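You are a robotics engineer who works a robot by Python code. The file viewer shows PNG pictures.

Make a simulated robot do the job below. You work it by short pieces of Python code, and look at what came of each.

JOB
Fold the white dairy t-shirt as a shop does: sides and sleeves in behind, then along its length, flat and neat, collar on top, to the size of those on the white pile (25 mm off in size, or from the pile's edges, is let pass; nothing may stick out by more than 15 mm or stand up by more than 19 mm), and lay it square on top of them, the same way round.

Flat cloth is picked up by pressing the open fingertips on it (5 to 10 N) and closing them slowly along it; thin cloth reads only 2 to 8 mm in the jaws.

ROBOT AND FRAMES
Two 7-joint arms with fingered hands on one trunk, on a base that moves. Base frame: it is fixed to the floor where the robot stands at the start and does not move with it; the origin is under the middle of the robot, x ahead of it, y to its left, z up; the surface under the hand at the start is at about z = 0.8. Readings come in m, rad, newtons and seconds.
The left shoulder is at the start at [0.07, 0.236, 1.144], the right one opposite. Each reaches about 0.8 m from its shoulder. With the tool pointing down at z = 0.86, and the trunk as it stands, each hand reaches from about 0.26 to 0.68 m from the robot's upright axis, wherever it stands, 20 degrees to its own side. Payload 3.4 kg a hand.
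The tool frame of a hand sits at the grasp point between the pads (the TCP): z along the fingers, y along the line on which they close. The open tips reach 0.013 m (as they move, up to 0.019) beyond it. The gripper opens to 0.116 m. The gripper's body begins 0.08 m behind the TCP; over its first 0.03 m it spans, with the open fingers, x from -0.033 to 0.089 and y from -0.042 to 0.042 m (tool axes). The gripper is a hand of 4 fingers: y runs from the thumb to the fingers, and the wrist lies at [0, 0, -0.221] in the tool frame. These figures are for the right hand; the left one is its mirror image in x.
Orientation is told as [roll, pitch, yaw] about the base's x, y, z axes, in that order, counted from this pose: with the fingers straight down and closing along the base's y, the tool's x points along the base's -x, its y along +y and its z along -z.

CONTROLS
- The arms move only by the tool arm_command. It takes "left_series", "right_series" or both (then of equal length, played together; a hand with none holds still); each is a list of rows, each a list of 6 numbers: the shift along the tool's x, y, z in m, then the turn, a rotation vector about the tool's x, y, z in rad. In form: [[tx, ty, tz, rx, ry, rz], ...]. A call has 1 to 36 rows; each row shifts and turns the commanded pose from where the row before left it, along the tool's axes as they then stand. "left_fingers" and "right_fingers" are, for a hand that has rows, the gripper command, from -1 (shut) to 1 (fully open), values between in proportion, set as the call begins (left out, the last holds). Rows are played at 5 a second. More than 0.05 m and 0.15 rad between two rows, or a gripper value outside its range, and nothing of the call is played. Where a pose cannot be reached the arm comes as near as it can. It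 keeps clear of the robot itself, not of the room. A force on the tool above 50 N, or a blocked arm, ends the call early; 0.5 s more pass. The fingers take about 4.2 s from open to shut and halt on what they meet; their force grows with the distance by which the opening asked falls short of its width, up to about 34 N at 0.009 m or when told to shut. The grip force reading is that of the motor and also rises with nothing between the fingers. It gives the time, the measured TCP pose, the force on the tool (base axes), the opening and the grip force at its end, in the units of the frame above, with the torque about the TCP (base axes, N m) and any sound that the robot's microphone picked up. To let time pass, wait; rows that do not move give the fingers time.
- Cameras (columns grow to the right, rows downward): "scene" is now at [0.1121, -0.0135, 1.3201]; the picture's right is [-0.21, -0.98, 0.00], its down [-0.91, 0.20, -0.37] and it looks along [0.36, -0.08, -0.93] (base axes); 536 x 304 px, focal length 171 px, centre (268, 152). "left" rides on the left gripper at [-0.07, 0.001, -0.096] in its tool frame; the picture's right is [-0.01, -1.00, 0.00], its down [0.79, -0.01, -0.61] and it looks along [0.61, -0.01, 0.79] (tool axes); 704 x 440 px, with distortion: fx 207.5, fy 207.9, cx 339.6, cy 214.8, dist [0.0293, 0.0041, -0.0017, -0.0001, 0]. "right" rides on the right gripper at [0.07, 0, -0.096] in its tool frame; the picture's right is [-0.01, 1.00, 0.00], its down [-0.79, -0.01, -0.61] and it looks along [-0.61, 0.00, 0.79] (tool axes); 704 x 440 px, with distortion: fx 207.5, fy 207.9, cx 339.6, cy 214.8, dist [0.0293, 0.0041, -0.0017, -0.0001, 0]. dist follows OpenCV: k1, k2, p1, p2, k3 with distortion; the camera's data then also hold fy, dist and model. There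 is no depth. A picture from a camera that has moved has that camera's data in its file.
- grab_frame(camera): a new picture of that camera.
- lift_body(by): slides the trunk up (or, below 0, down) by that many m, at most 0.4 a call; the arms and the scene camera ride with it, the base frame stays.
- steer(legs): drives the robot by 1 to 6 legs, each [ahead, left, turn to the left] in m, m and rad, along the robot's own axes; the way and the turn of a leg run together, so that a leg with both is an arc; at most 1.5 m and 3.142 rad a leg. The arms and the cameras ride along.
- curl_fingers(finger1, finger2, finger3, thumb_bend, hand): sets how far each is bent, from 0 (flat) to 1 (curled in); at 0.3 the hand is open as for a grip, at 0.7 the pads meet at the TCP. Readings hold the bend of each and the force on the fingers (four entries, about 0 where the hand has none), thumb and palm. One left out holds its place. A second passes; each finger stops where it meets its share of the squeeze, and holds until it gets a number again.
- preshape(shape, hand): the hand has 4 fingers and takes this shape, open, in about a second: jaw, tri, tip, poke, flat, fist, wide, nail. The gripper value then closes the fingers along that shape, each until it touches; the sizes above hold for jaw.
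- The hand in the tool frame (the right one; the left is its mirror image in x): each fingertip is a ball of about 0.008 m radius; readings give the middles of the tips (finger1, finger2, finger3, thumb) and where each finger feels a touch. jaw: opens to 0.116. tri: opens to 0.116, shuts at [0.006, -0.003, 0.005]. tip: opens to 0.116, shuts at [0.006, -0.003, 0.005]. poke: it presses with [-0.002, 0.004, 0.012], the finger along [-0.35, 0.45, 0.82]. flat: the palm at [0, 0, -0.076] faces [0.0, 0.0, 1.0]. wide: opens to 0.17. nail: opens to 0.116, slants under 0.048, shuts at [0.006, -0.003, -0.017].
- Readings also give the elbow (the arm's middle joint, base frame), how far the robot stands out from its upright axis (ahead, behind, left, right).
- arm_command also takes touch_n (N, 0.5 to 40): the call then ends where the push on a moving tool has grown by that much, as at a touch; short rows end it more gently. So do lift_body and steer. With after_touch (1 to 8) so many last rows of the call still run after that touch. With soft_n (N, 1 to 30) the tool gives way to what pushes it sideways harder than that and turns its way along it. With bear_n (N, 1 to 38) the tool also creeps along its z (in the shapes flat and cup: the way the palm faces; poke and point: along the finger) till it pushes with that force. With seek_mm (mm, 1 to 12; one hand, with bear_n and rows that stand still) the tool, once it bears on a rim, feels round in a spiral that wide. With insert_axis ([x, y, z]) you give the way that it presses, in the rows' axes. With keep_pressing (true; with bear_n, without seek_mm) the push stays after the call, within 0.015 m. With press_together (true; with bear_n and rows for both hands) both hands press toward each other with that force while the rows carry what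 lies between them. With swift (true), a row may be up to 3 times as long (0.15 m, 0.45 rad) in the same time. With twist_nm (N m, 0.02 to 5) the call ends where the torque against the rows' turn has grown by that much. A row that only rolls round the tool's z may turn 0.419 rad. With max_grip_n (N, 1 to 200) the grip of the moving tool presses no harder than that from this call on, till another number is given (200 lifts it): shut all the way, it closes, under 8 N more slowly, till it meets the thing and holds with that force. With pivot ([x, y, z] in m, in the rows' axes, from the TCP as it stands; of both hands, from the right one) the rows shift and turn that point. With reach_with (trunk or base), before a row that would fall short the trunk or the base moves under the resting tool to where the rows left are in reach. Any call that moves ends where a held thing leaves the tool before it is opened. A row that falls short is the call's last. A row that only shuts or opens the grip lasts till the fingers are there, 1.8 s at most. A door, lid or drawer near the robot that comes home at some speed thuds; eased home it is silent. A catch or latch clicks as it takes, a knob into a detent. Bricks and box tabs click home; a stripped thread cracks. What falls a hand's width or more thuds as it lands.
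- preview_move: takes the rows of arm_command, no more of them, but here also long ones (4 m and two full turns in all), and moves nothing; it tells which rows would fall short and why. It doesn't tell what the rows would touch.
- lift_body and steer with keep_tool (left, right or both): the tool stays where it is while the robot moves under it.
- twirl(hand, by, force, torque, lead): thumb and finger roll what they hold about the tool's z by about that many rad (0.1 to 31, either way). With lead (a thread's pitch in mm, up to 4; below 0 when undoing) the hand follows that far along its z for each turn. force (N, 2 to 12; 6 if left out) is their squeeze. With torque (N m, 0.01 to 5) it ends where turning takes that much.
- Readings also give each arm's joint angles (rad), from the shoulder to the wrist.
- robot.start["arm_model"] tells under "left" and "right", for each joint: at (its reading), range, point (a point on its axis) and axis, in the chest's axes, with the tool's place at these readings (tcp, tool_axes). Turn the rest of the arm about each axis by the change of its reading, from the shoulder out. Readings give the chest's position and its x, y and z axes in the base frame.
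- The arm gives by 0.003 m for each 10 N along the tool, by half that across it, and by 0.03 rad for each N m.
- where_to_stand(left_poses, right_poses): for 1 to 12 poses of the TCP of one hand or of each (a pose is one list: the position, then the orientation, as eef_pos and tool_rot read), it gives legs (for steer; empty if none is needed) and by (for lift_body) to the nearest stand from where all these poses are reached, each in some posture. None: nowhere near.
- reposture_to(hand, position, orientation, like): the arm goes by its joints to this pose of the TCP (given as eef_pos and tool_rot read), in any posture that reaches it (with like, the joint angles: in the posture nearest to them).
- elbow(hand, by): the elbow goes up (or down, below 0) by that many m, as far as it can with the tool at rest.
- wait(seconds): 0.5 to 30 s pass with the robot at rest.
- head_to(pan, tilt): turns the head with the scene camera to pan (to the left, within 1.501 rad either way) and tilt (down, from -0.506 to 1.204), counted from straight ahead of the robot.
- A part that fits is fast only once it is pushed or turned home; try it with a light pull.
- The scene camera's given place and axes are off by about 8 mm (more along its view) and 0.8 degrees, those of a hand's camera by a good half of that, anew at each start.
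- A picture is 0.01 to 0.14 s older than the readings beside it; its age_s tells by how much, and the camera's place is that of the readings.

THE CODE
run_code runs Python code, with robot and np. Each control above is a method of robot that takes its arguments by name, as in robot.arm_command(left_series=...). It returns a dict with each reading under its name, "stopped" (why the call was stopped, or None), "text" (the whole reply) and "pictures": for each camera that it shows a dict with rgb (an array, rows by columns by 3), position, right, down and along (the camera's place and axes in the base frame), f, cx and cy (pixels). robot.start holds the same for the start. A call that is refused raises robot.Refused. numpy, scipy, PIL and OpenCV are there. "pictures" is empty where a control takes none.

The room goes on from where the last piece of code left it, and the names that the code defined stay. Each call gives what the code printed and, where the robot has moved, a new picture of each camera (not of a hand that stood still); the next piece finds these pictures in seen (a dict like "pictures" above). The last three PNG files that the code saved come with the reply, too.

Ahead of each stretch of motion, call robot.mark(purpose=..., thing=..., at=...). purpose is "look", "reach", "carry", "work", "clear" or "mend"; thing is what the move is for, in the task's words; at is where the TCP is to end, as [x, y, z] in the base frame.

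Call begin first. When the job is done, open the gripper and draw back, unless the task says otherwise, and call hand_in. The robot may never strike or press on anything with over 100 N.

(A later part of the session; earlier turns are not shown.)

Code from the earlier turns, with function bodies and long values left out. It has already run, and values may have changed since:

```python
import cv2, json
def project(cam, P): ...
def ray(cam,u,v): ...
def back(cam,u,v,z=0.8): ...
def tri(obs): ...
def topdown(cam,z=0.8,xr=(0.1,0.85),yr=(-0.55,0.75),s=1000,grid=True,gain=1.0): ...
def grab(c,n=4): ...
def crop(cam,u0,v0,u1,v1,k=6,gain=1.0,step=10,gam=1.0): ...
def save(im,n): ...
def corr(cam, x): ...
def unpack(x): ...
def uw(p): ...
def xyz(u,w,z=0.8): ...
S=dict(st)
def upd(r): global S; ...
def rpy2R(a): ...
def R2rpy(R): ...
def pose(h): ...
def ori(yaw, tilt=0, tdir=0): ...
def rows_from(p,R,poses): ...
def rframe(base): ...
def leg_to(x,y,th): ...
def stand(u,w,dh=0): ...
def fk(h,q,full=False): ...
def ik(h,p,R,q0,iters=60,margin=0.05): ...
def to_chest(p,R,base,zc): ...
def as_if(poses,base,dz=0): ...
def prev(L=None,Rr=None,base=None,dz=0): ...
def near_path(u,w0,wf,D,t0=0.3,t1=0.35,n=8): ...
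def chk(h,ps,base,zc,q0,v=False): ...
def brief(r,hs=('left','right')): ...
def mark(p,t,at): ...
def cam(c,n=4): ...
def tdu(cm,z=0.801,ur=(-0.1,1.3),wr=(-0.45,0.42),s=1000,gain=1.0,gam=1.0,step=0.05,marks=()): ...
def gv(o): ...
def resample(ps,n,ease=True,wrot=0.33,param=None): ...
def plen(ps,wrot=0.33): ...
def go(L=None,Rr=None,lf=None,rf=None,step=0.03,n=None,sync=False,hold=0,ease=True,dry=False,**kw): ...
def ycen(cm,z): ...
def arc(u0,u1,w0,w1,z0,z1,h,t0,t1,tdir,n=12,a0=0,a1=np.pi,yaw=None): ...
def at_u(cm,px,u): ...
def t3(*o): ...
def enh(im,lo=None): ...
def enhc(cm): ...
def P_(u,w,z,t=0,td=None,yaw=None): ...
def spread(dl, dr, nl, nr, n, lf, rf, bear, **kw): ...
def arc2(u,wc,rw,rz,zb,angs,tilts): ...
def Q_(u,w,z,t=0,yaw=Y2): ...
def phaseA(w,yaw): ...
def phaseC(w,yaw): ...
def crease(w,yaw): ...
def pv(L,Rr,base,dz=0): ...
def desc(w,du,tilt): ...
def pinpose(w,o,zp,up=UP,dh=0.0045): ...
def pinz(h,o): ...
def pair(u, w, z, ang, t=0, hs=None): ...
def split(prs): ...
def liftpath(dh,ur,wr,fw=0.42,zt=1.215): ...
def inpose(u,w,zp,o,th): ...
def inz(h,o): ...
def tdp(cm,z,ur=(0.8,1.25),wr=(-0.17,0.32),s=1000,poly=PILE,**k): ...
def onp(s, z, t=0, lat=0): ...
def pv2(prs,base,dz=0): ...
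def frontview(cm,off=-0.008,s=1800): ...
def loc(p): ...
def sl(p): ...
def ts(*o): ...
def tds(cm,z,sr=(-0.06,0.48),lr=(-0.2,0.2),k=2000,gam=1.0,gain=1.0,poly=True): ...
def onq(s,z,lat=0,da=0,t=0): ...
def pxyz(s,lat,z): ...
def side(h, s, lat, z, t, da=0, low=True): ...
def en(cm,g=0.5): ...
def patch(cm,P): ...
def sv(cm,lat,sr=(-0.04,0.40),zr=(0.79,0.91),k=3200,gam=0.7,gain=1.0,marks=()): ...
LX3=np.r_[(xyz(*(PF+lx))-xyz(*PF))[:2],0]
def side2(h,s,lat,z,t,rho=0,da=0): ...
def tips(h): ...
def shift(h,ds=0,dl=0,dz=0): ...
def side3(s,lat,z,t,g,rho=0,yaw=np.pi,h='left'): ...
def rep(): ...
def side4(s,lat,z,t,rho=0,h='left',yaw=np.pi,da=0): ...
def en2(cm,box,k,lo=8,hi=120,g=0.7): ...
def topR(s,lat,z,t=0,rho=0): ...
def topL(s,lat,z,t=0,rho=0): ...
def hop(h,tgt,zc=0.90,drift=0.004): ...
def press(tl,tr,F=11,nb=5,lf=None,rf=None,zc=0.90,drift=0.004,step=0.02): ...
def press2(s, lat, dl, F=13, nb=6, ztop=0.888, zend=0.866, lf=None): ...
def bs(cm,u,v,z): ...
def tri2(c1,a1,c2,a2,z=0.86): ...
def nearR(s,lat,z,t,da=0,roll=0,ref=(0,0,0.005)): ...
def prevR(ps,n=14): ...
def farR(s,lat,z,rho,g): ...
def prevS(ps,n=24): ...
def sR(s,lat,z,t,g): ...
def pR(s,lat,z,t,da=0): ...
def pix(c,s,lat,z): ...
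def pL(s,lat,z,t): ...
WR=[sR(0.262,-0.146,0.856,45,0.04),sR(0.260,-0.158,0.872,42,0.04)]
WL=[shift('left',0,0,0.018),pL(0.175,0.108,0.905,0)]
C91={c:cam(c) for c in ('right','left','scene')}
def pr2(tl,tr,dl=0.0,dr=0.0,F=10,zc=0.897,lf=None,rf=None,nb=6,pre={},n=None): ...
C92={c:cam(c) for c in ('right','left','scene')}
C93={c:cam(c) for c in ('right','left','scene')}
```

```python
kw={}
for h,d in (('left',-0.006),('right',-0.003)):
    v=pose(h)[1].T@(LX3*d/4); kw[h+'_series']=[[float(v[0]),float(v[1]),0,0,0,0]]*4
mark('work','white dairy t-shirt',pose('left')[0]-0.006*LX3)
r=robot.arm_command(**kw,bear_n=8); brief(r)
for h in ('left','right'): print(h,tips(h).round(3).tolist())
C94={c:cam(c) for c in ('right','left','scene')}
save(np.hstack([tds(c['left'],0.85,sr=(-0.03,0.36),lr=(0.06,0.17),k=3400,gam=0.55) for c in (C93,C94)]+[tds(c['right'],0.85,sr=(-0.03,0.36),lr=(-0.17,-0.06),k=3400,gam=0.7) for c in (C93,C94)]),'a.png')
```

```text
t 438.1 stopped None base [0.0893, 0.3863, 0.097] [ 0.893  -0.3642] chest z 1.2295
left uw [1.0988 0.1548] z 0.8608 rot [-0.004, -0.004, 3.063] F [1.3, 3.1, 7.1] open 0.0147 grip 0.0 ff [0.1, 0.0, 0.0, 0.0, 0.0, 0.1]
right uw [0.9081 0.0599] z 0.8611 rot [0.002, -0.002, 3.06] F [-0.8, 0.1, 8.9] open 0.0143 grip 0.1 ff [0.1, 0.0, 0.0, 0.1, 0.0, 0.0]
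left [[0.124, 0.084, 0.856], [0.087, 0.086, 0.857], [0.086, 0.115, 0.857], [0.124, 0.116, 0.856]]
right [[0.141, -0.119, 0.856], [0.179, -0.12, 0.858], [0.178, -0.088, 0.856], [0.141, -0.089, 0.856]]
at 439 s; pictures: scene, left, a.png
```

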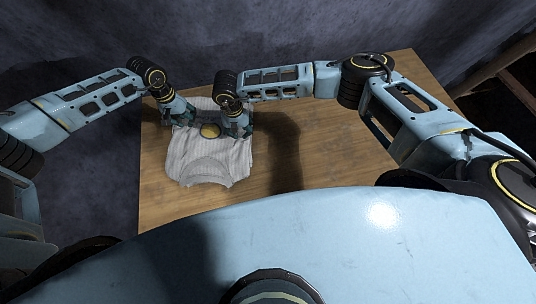

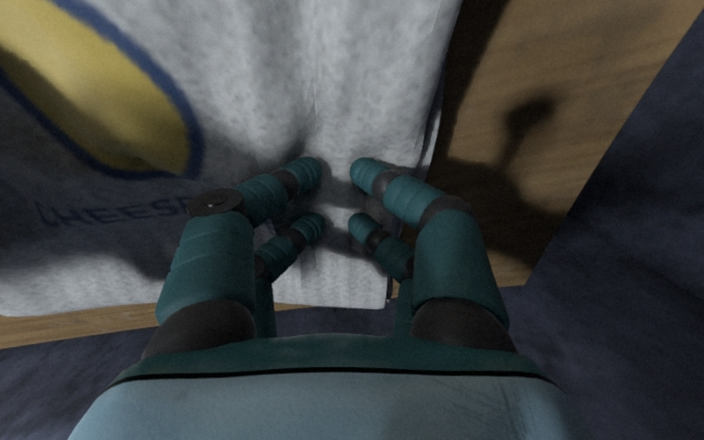

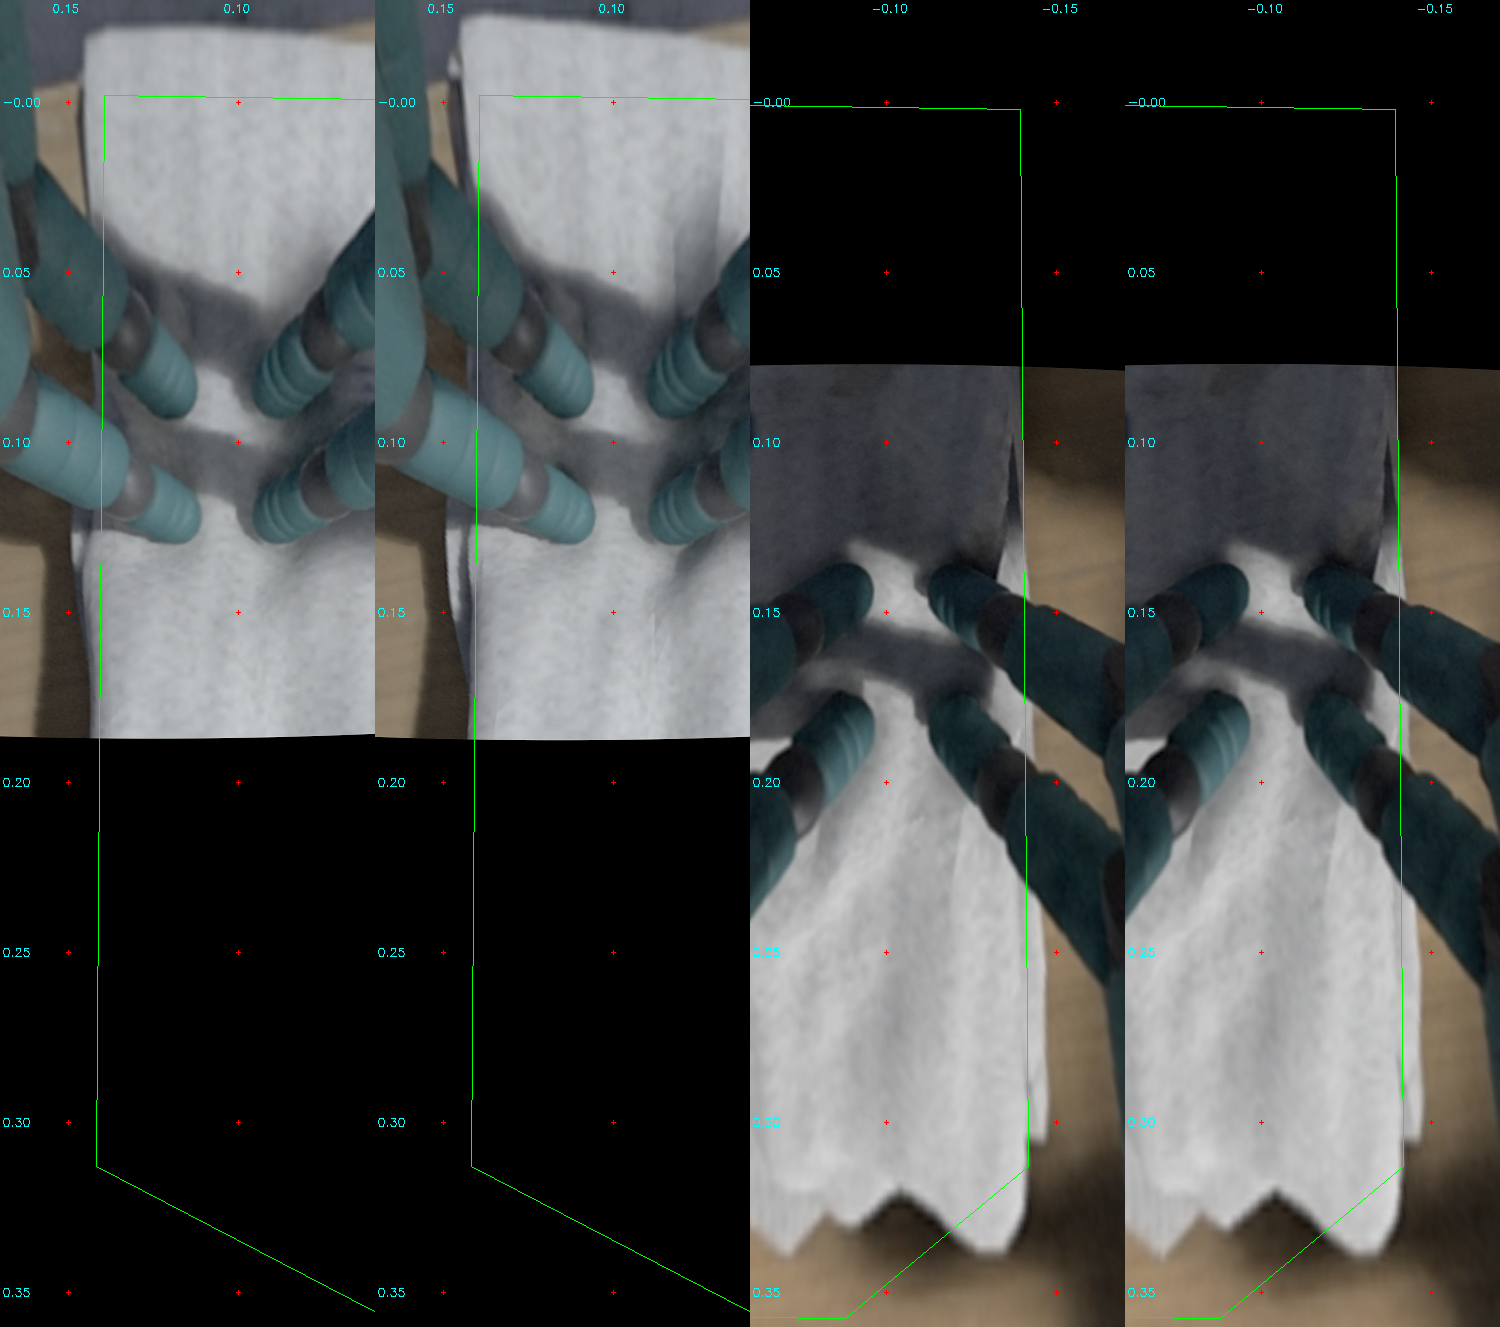

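```python
WL=[shift('left',0,0.002,0.028),side3(0.10,0.150,0.893,np.radians(22),0.03),side3(0.10,0.168,0.872,np.radians(45),0.04)]
WR=[shift('right',0,0,0.028),pR(0.125,-0.098,0.897,0,da=-20)]
r=go(WL,WR,n=11,dry=True)
mark('reach','white dairy t-shirt',WL[-1][0])
r=go([WL[0]],[WR[0]],n=3)
r=go(WL[1:],WR[1:],n=9,lf=gv(0.04),rf=gv(0.04),hold=2)
FR0=np.array(S['right_mean force']); MR0=np.array(S['right_moment']); FL0=np.array(S['left_mean force']); ML0=np.array(S['left_moment'])
print(tips('left'),tips('right'),sl(np.array(S['left_elbow'])),uw(S['left_elbow']))
C95={c:cam(c) for c in ('right','left','scene')}
save(np.hstack([crop(C95['left'],200,0,480,350,k=3,gam=0.55,step=20),crop(C95['right'],180,0,460,350,k=3,gam=0.7,step=20)]),'b.png')
save(np.vstack([sv(C95['left'],0.14,gam=0.55,zr=(0.80,0.90)),sv(C95['left'],-0.12,gam=0.55,zr=(0.83,0.92)),sv(C95['right'],0.12,gam=0.7,zr=(0.83,0.92))]),'a.png')
save(tds(C95['scene'],0.86,sr=(-0.04,0.40),lr=(-0.19,0.22),k=2500,gam=0.9),'c.png')
```

```text
11 every row is in reach
t 443.5 stopped None base [0.0893, 0.3863, 0.097] [ 0.893  -0.3642] chest z 1.2295
left uw [1.0991 0.1554] z 0.8857 rot [0.002, -0.005, 3.063] F [0.5, -0.9, 0.2] open 0.0143 grip 0.0 ff [0.0, 0.0, 0.0, 0.1, 0.0, 0.0]
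right uw [0.9066 0.0597] z 0.8867 rot [0.002, -0.002, 3.06] F [0.1, 0.4, -0.2] open 0.0132 grip 0.0 ff [0.0, 0.0, 0.1, 0.0, 0.1, 0.0]
["left joints allow a turn about the tool's z of: [5.061, -0.873]", "right joints allow a turn about the tool's z of: [3.491, -2.967]", 'stops so far: 1']
t 445.9 stopped None base [0.0893, 0.3863, 0.097] [ 0.893  -0.3642] chest z 1.2295
left uw [1.1479 0.1708] z 0.8957 rot [0.784, 0.0, 3.06] F [1.9, 0.3, -0.2] open 0.0397 grip 0.1 ff [0.0, 0.1, 0.1, 0.0, 0.0, 0.1]
right uw [0.9079 0.0961] z 0.9022 rot [-0.005, 0.002, 2.71] F [-0.8, 0.4, -0.3] open 0.0386 grip 0.1 ff [0.1, 0.0, 0.0, 0.0, 0.0, 0.0]
["left joints allow a turn about the tool's z of: [4.363, -1.745]", "right joints allow a turn about the tool's z of: [3.142, -3.142]", 'stops so far: 1']
[[0.1194 0.1289 0.9117]
 [0.0807 0.128  0.9111]
 [0.0801 0.1681 0.8724]
 [0.1175 0.1694 0.8736]] [[ 0.1162 -0.1313  0.897 ]
 [ 0.1517 -0.1177  0.8973]
 [ 0.1332 -0.0659  0.8973]
 [ 0.0984 -0.0784  0.8975]] [0.3892 0.2477 1.142 ] [ 1.3    -0.0933]
at 446 s; pictures: scene, right, left, b.png, a.png, c.png
```

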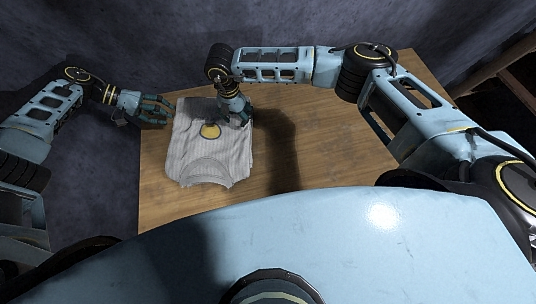

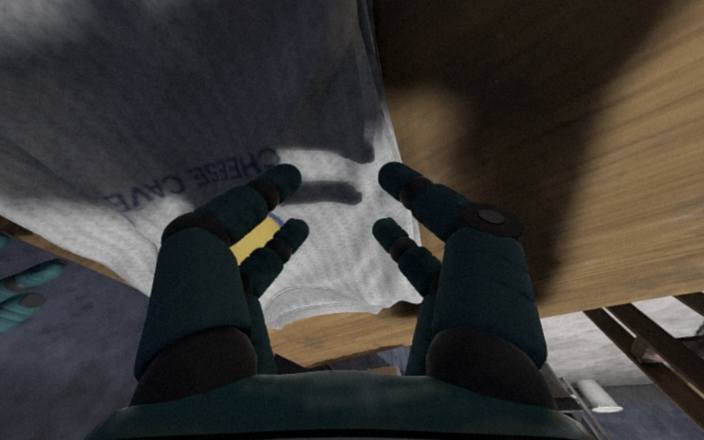

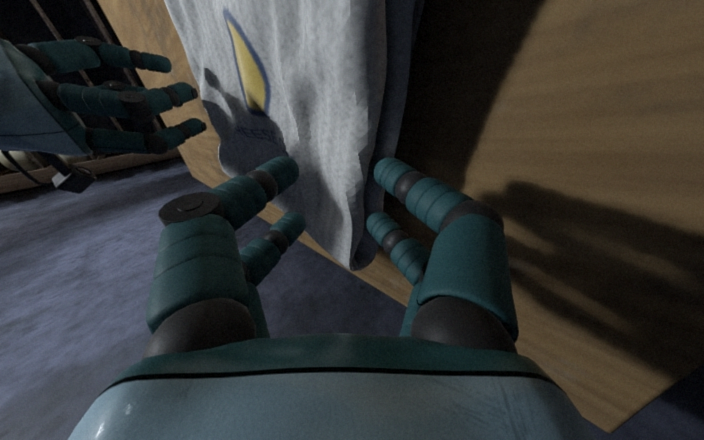

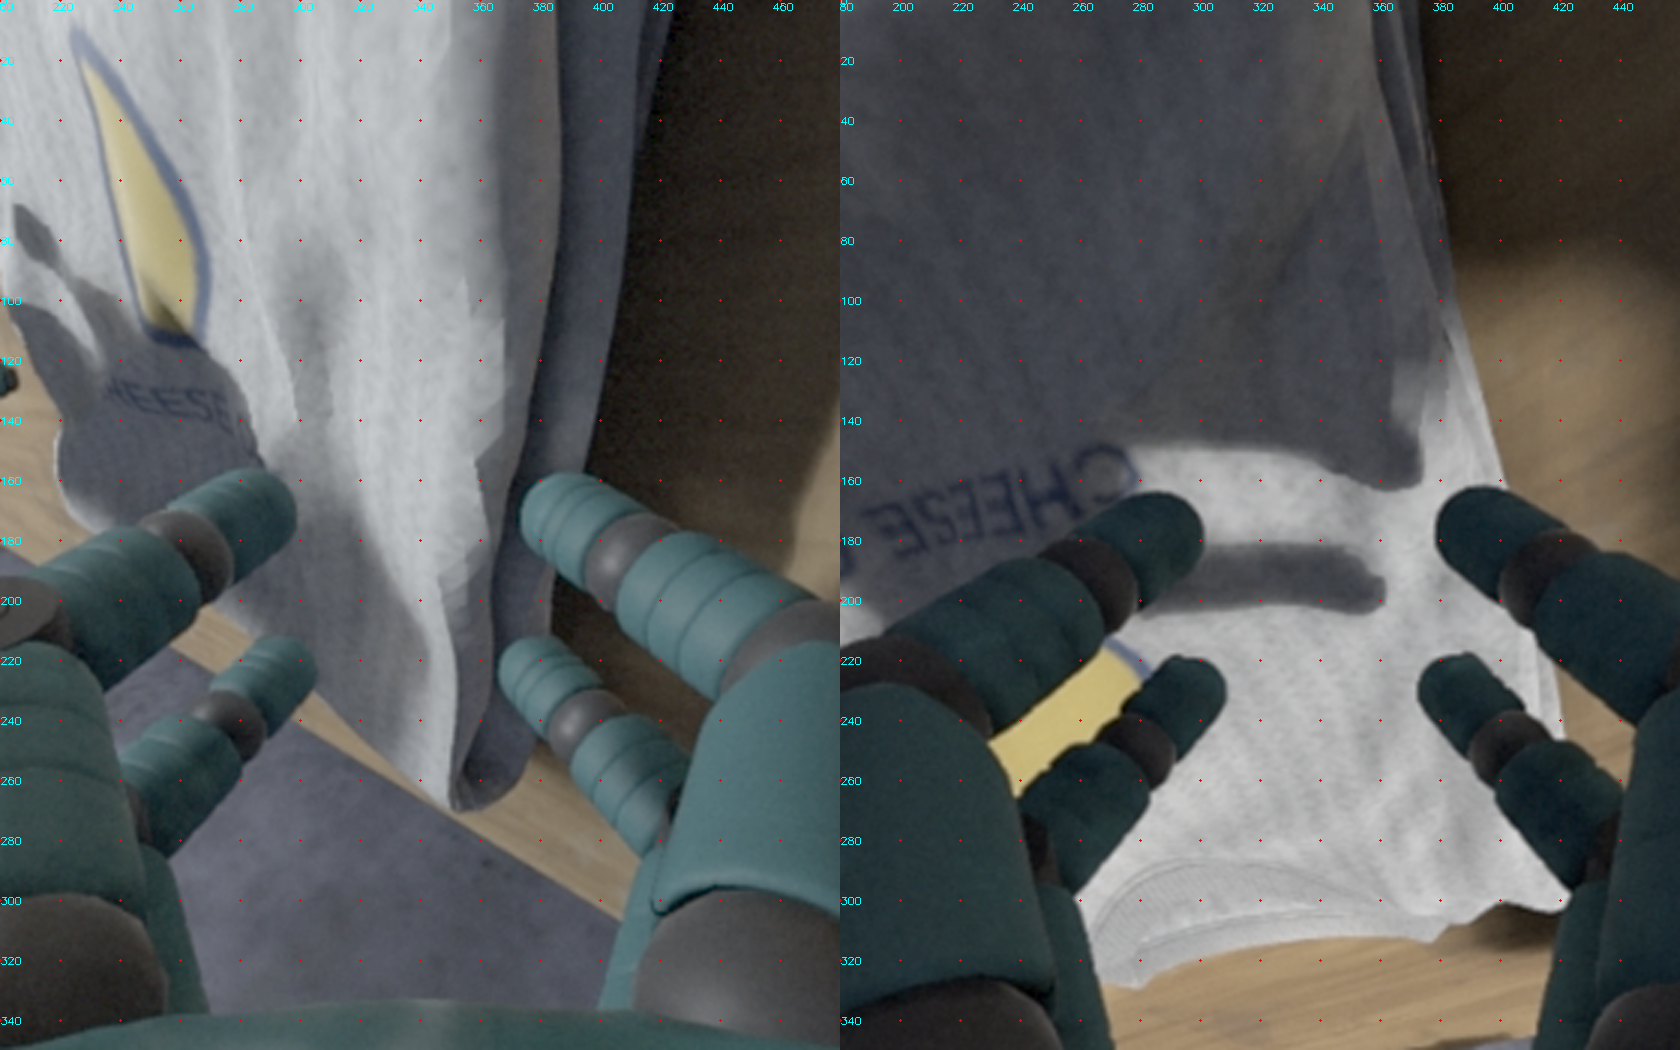

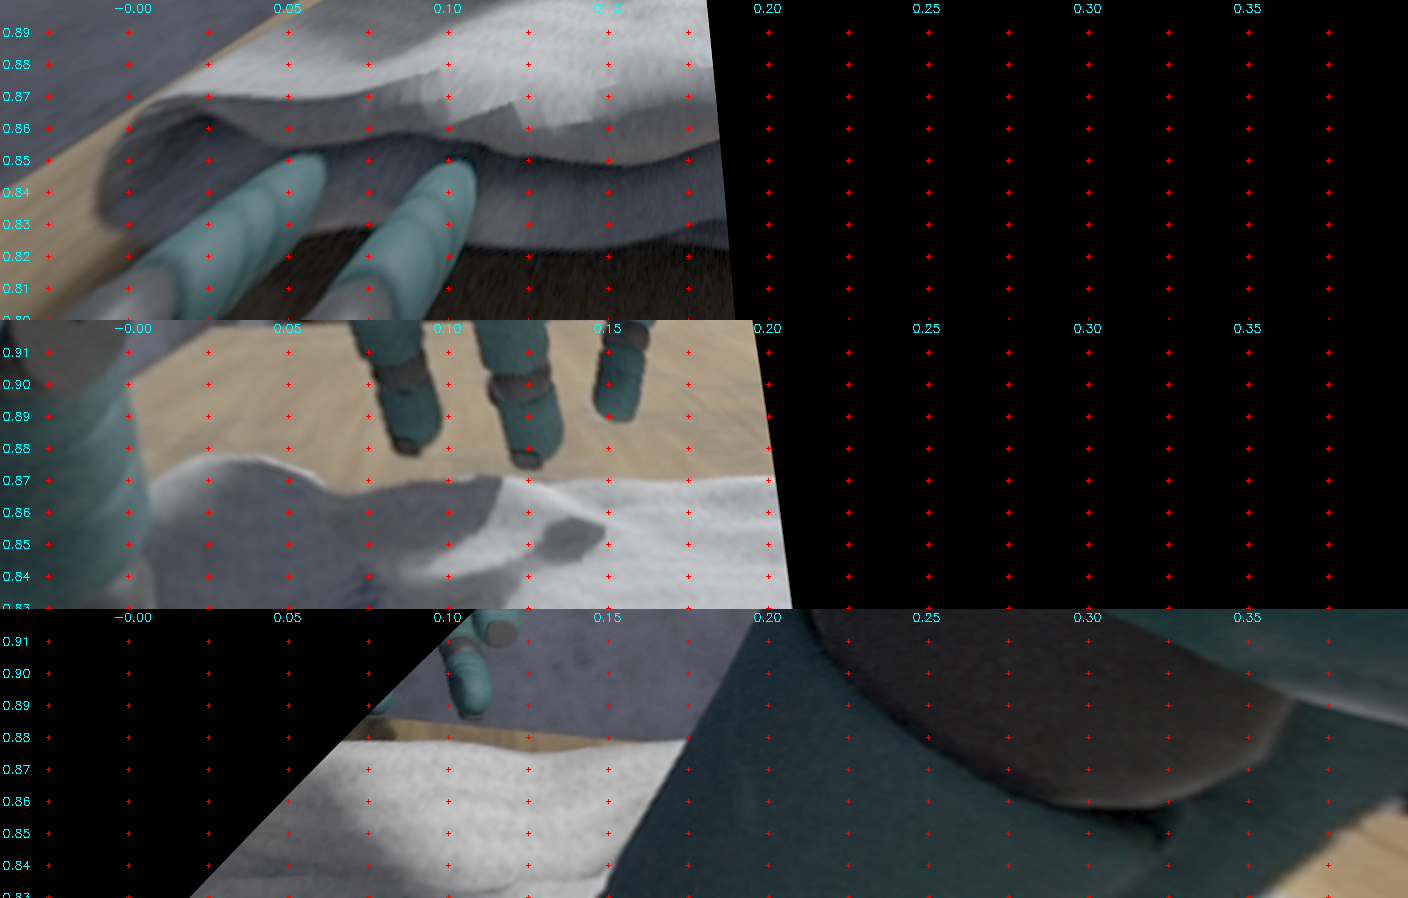

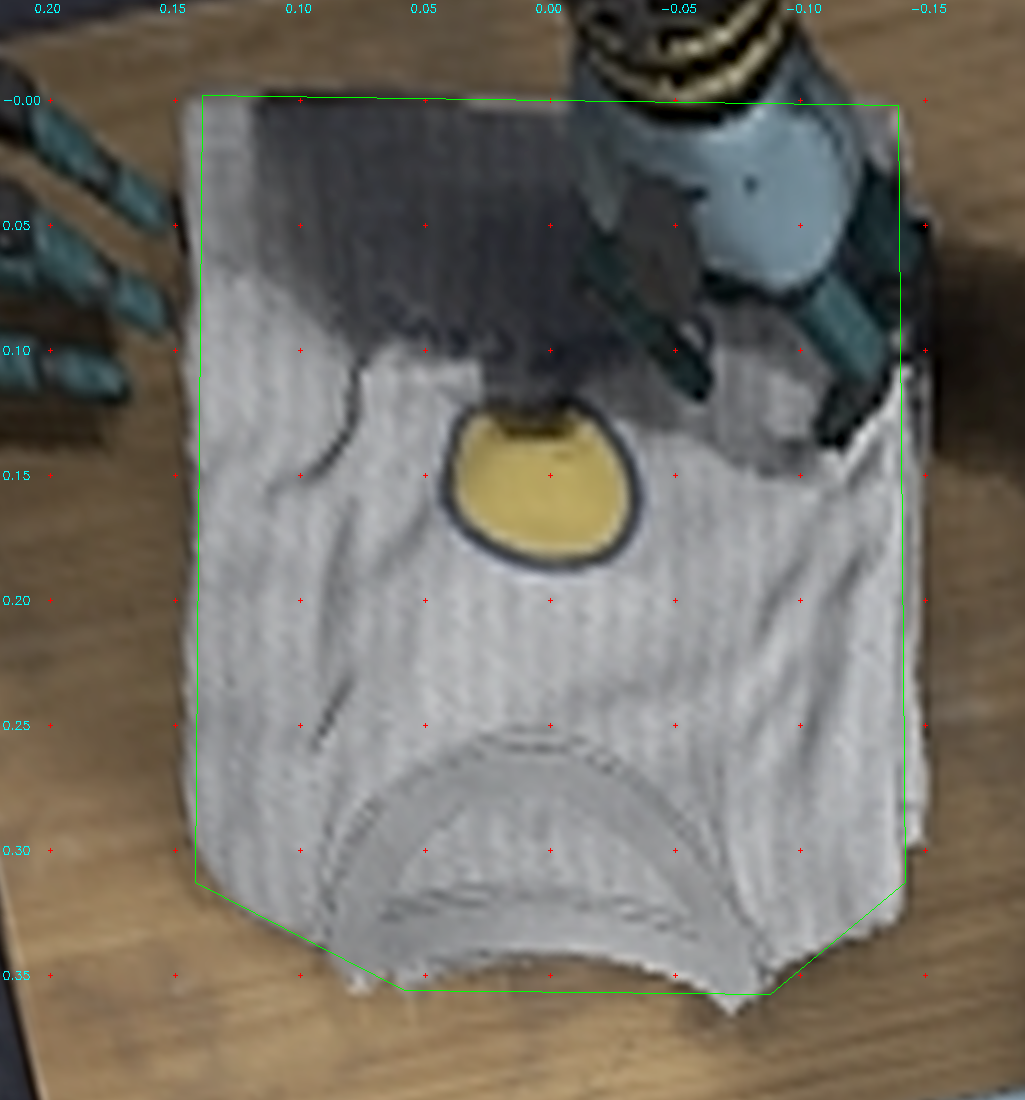

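```python
def lead(s,lat,z,rho=-15,da=18):
    p,R=side4(0,0,0,0,rho=np.radians(rho),h='right',yaw=np.pi,da=np.radians(da))
    return pxyz(s,lat,z)-R@np.array([0.019,0,0.005]),R
a=lead(0.084,-0.097,0.886); b=lead(0.079,-0.097,0.869); c_=lead(0.040,-0.098,0.868)
print([sl(b[0]+b[1]@np.array(t)).tolist() for t in S['right_fingertips']])
print(prevS([a,b,c_,lead(0.01,-0.098,0.864,-5,5)],14))
mark('work','white dairy t-shirt',c_[0])
r=go(None,[a,b,c_],n=11,hold=2)
rep(); print(tips('right'))
C96={c:cam(c) for c in ('right','left','scene')}
save(np.vstack([sv(C96['left'],-0.12,sr=(-0.1,0.3),gam=0.55,zr=(0.82,0.92)),sv(C95['left'],-0.12,sr=(-0.1,0.3),gam=0.55,zr=(0.82,0.92))]),'a.png')
save(cv2.resize(en(C96['right'],0.7),None,fx=2,fy=2,interpolation=cv2.INTER_CUBIC),'b.png')
save(tds(C96['scene'],0.86,sr=(-0.04,0.40),lr=(-0.19,0.22),k=2500,gam=0.9),'c.png')
```

```text
[[0.0703, -0.1237, 0.8666], [0.1053, -0.1349, 0.8764], [0.1222, -0.0827, 0.8806], [0.0882, -0.0711, 0.8716]]
every row is in reach
t 448.9 stopped None base [0.0893, 0.3863, 0.097] [ 0.893  -0.3642] chest z 1.2295
right uw [0.8892 0.1634] z 0.8765 rot [-0.084, -0.253, -2.897] F [-0.6, 1.1, -0.4] open 0.0386 grip 0.0 ff [0.0, 0.0, 0.0, 0.1, 0.0, 0.0]
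["right joints allow a turn about the tool's z of: [4.189, -1.745]", 'stops so far: 1']
dF L [ 0.  -0.4 -0.1] dM [-0.03  0.02 -0.01] | dF R [ 0.5  0.3 -0.3] dM [-0.12  0.09 -0.01]
[[ 0.0302 -0.1238  0.8645]
 [ 0.0651 -0.135   0.8744]
 [ 0.082  -0.0828  0.8787]
 [ 0.0481 -0.0712  0.8695]]
at 449 s; pictures: scene, right, a.png, b.png, c.png
```

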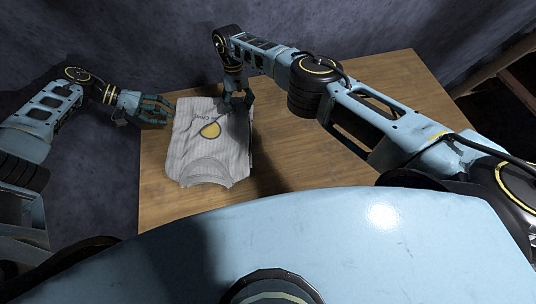

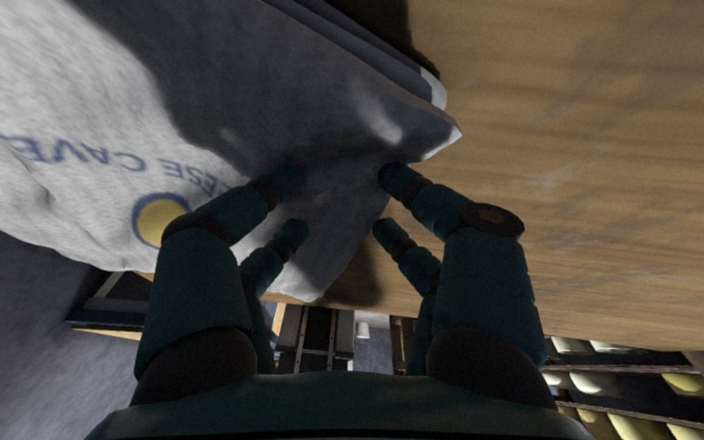

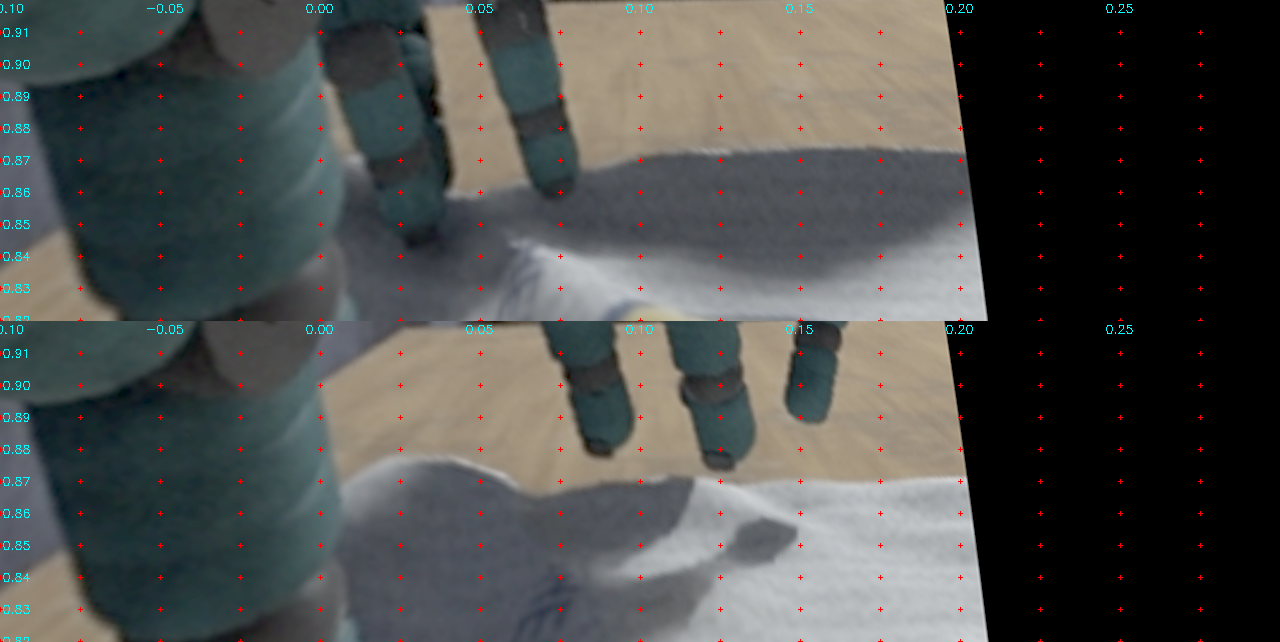

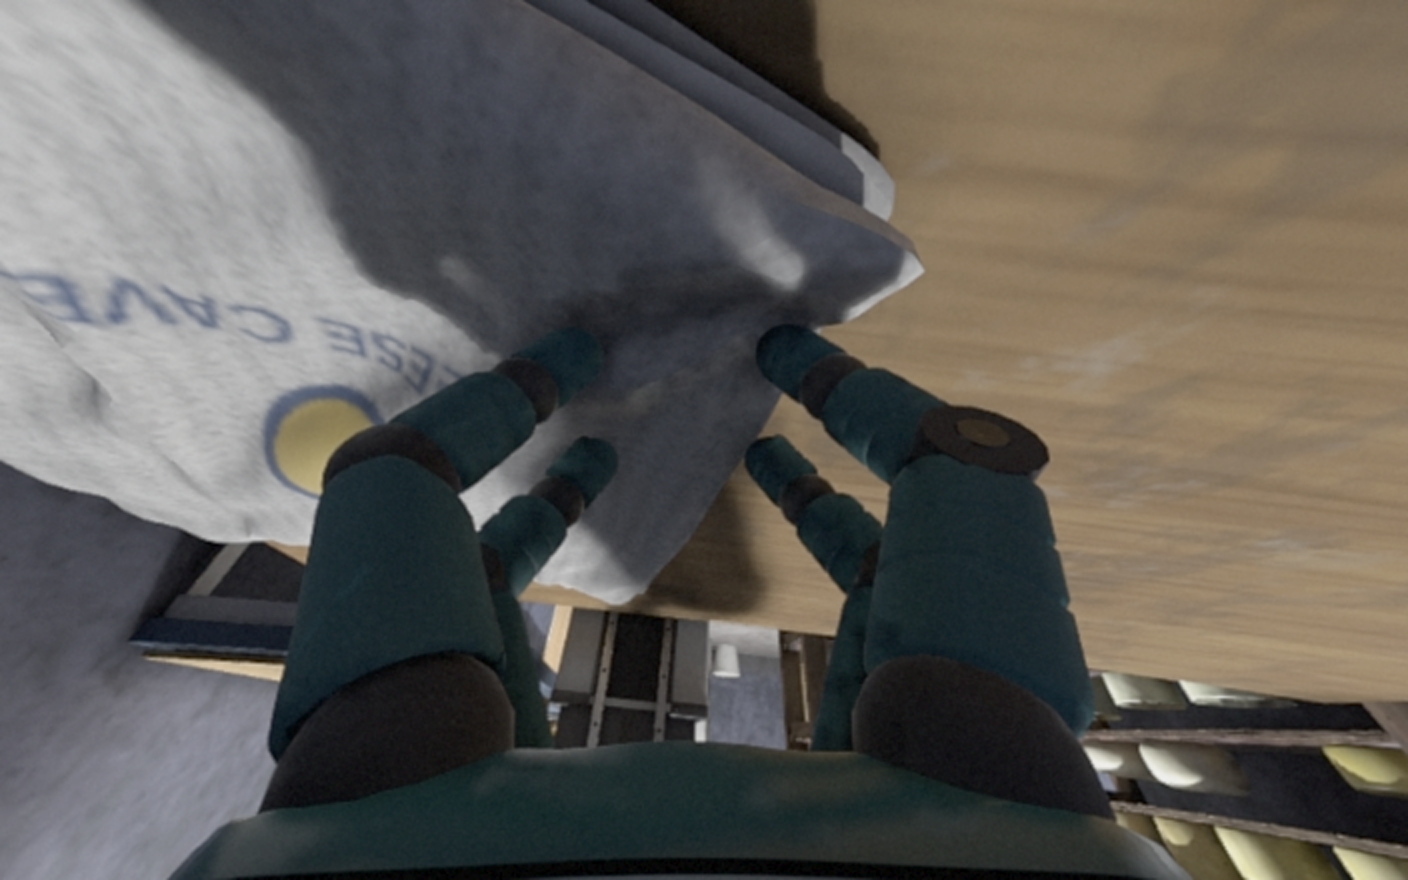

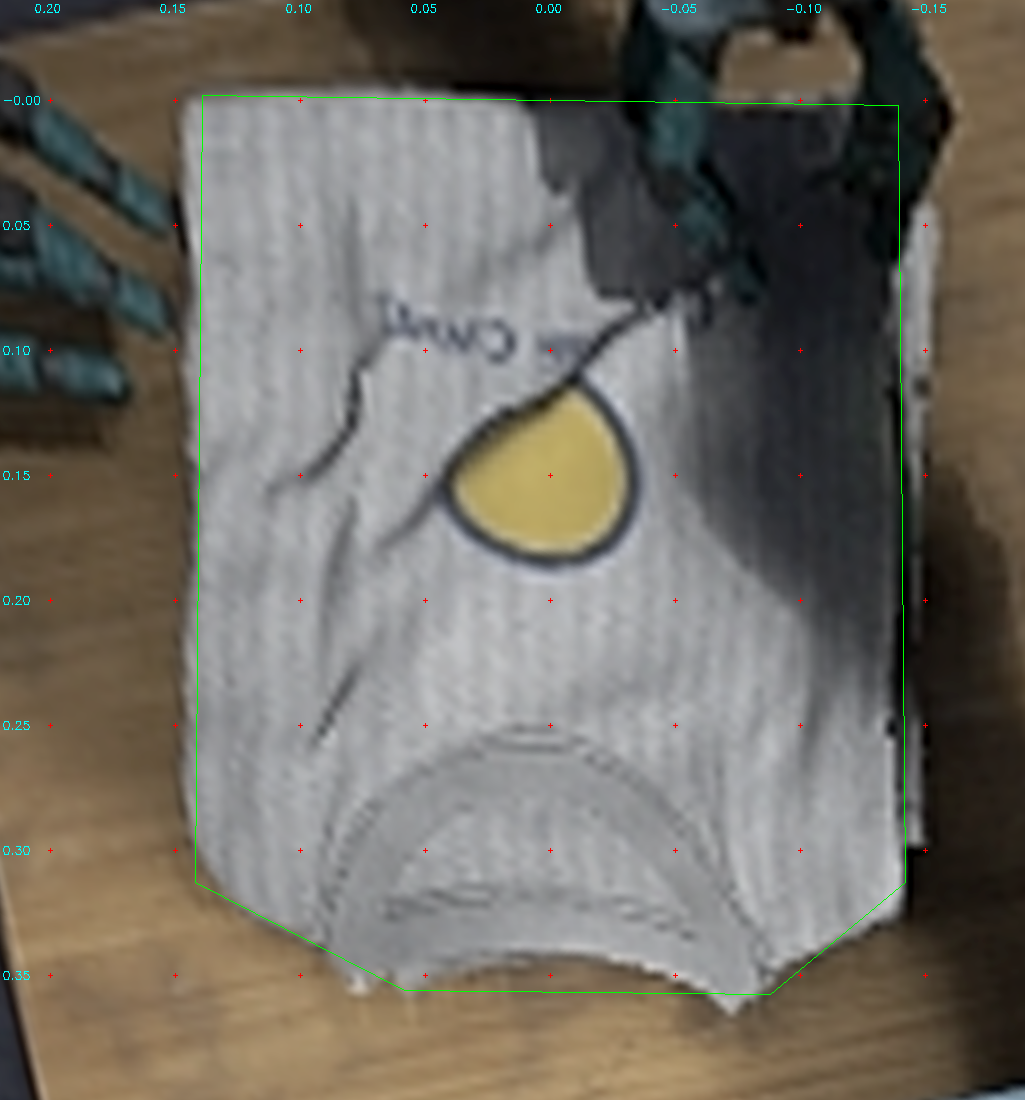

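```python
print(sl(C96['right']['position']))
for z in (0.855,0.865,0.872):
    print(z,[sl(back(C96['right'],u,v,z)).tolist() for u,v in ((461,134),(455,120),(424,160),(400,95),(265,2))])
save(tds(C96['right'],0.86,sr=(-0.04,0.2),lr=(-0.18,0.1),k=4000,gam=0.55),'a.png')
```

```text
[-0.0336 -0.0813  0.9494]
0.855 [[0.0038, -0.1445, 0.855], [-0.0007, -0.1373, 0.855], [0.0218, -0.1376, 0.855], [-0.0022, -0.1094, 0.855], [-0.0121, -0.0549, 0.855]]
0.865 [[-0.0001, -0.1378, 0.865], [-0.0042, -0.1314, 0.865], [0.0159, -0.1316, 0.865], [-0.0056, -0.1064, 0.865], [-0.0144, -0.0577, 0.865]]
0.872 [[-0.0029, -0.1331, 0.872], [-0.0066, -0.1272, 0.872], [0.0118, -0.1274, 0.872], [-0.0079, -0.1044, 0.872], [-0.016, -0.0597, 0.872]]
at 449 s; pictures: a.png
```

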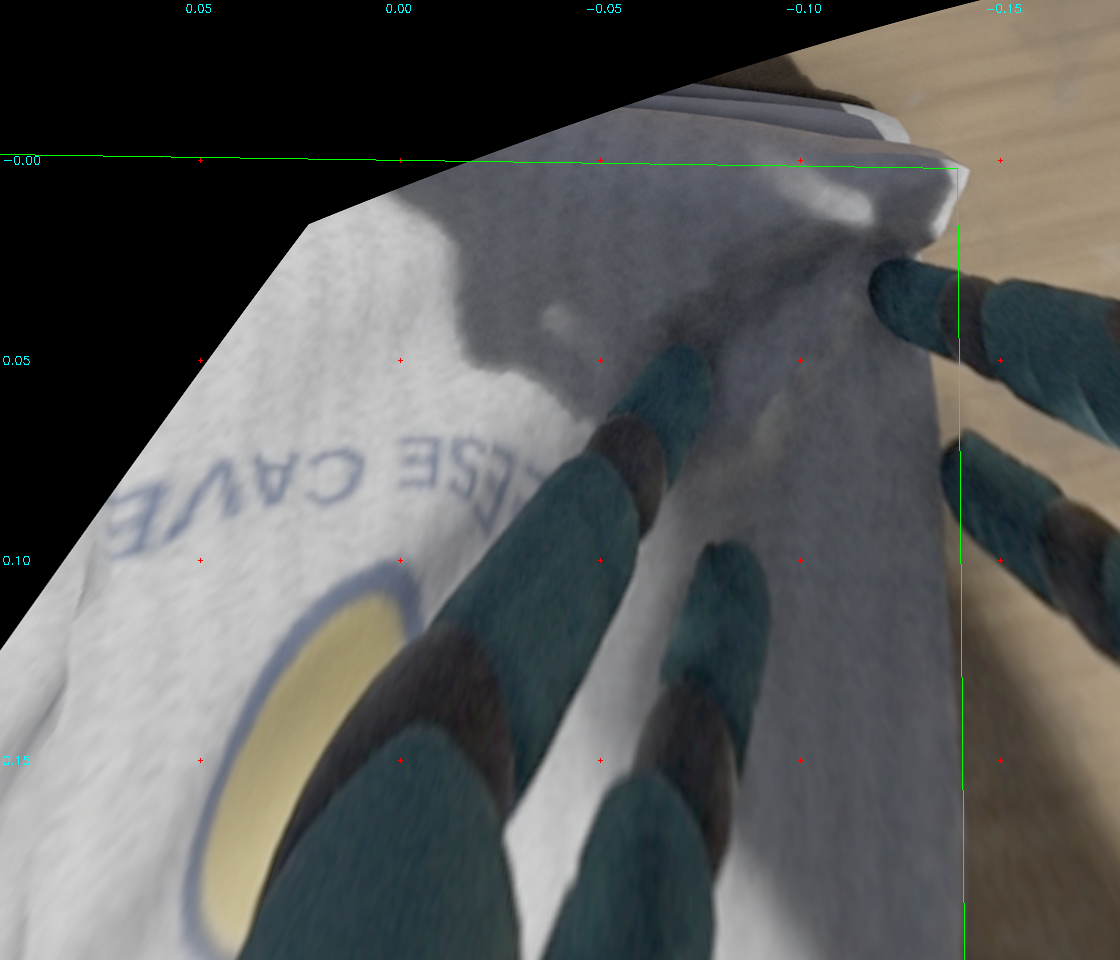

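```python
pr2(None,(0.030,-0.102,0.861),dr=0.0,rf=gv(0.02),zc=0.895,pre={'right':[shift('right',0.004,0,0.016)]},n=8,nb=6,F=9)
C97={c:cam(c) for c in ('right','left','scene')}
save(np.vstack([sv(C97['left'],-0.12,sr=(-0.1,0.3),gam=0.55,zr=(0.82,0.92))]),'a.png')
save(tds(C97['right'],0.855,sr=(-0.04,0.2),lr=(-0.18,0.1),k=4000,gam=0.55),'b.png')
```

```text
8 every row is in reach
t 450.9 stopped None base [0.0893, 0.3863, 0.097] [ 0.893  -0.3642] chest z 1.2295
right uw [0.8851 0.1871] z 0.8672 rot [0.002, 0.003, 3.065] F [-0.1, 0.1, 1.0] open 0.0204 grip 0.1 ff [0.0, 0.0, 0.1, 0.0, 0.1, 0.0]
["right joints allow a turn about the tool's z of: [3.491, -2.443]", 'stops so far: 1']
t 452.8 stopped None base [0.0893, 0.3863, 0.097] [ 0.893  -0.3642] chest z 1.2295
right uw [0.8849 0.1871] z 0.8618 rot [0.002, 0.005, 3.056] F [-0.7, -0.2, 6.6] open 0.0193 grip 0.0 ff [0.0, 0.1, 0.0, 0.1, 0.1, 0.0]
right [[0.011, -0.121, 0.858], [0.05, -0.12, 0.857], [0.05, -0.084, 0.858], [0.012, -0.085, 0.857]]
at 453 s; pictures: scene, right, a.png, b.png
```

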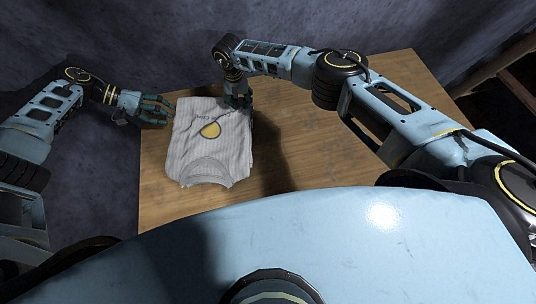

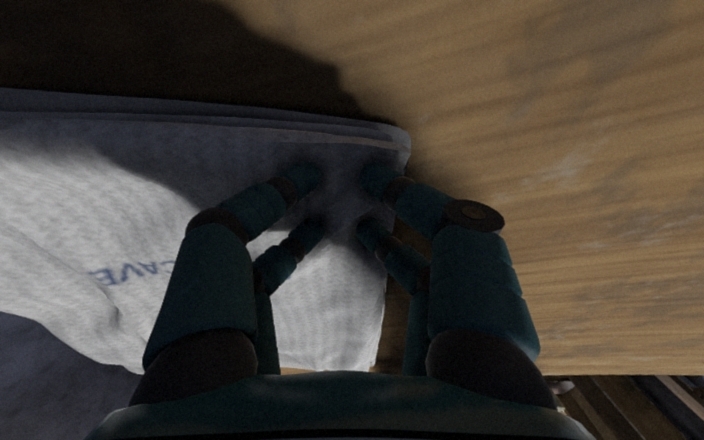

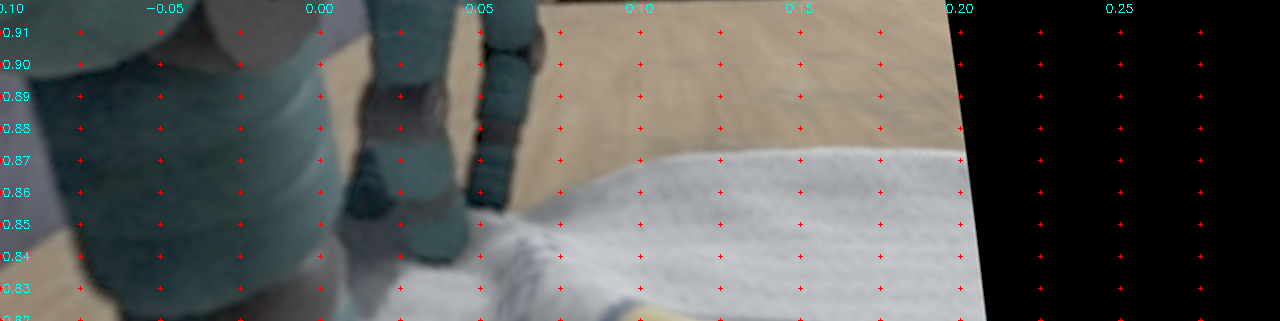

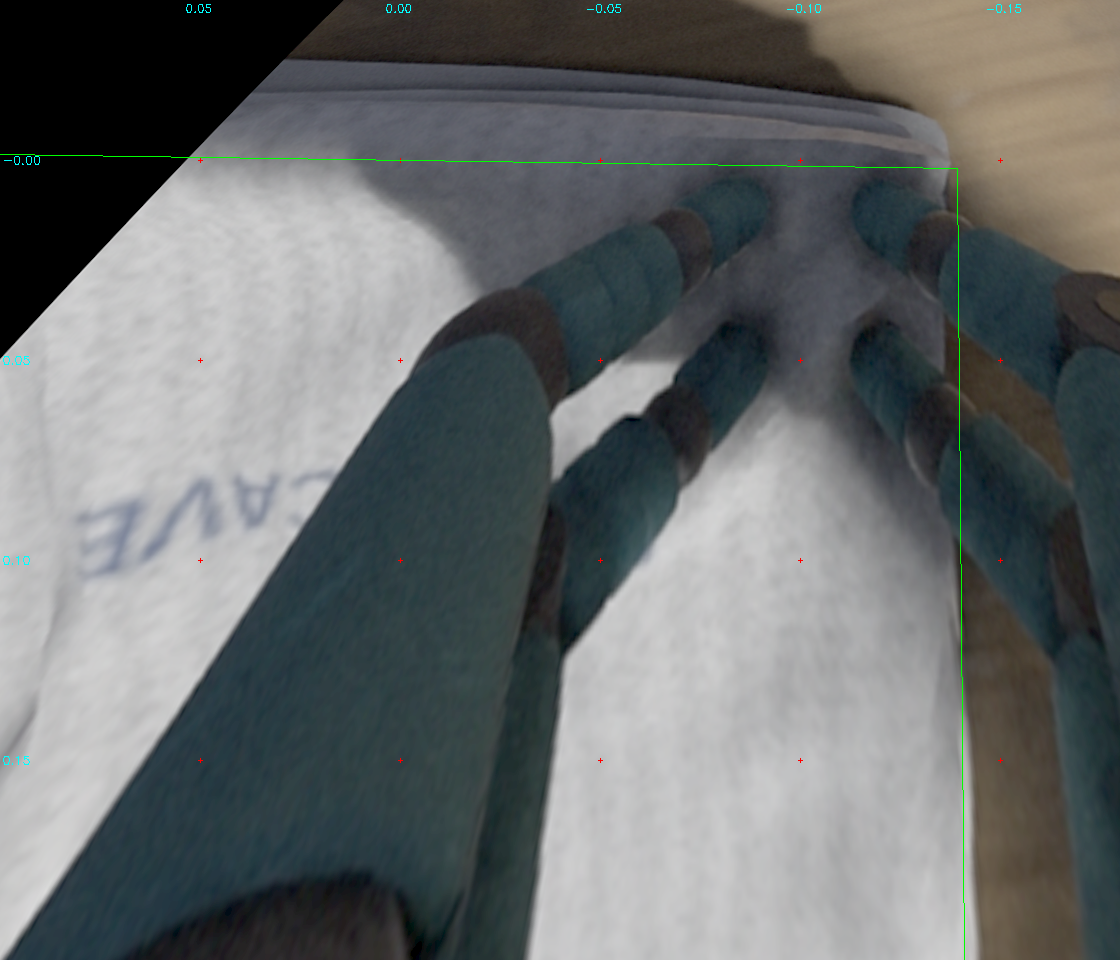

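```python
WR=[shift('right',0,0,0.03),pR(0.06,-0.15,0.91,25),pR(0.085,-0.195,0.895,52)]
WL=[side4(0.16,0.185,0.90,np.radians(48)),side4(0.255,0.195,0.895,np.radians(52))]
r=go(WL,WR,n=14,dry=True)
if 'every row' in r['text']:
    mark('clear','white dairy t-shirt',WR[-1][0])
    r=go(None,[WR[0]],n=3)
    r=go(WL,WR[1:],n=14,lf=1,rf=1)
    C98={c:cam(c,6) for c in ('right','left','scene')}
    for c in C98: print(c,sl(C98[c]['position']))
    save(np.vstack([sv(C98['right'],0.125,gam=0.7,zr=(0.83,0.90)),sv(C98['right'],-0.135,gam=0.7,zr=(0.80,0.89)),sv(C98['left'],-0.12,gam=0.55,zr=(0.83,0.90)),sv(C98['left'],0.14,gam=0.55,zr=(0.80,0.89))]),'a.png')
    save(np.vstack([cv2.resize(en(C98[c],0.6)[:330],None,fx=2,fy=2,interpolation=cv2.INTER_CUBIC) for c in ('left','right')]),'b.png')
    save(tds(C98['scene'],0.855,sr=(-0.04,0.40),lr=(-0.19,0.20),k=2800,gam=1.0),'c.png')
```

```text
14 every row is in reach
t 454.2 stopped None base [0.0893, 0.3863, 0.097] [ 0.893  -0.3642] chest z 1.2295
right uw [0.8848 0.1866] z 0.8897 rot [0.002, 0.002, 3.056] F [-0.1, 0.2, -0.5] open 0.0183 grip 0.1 ff [0.0, 0.1, 0.1, 0.0, 0.0, 0.1]
["right joints allow a turn about the tool's z of: [3.491, -2.443]", 'stops so far: 1']
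t 457.8 stopped None base [0.0893, 0.3863, 0.097] [ 0.893  -0.3642] chest z 1.2295
left uw [1.2254 0.0277] z 0.8986 rot [0.909, -0.002, 3.063] F [2.8, 0.9, -0.8] open 0.1159 grip 0.0 ff [0.1, 0.0, 0.0, 0.0, 0.0, 0.1]
right uw [0.8004 0.1149] z 0.8976 rot [-0.908, 0.007, 3.063] F [-1.7, 0.3, 1.4] open 0.1159 grip 0.1 ff [0.0, 0.0, 0.0, 0.0, 0.0, 0.1]
["left joints allow a turn about the tool's z of: [4.189, -1.92]", "right joints allow a turn about the tool's z of: [5.236, -1.92]", 'stops so far: 1']
right [ 0.0149 -0.2722  0.9554]
left [0.3239 0.2731 0.9583]
scene [ 0.4609 -0.1945  1.4158]
at 458 s; pictures: scene, right, left, a.png, b.png, c.png
```

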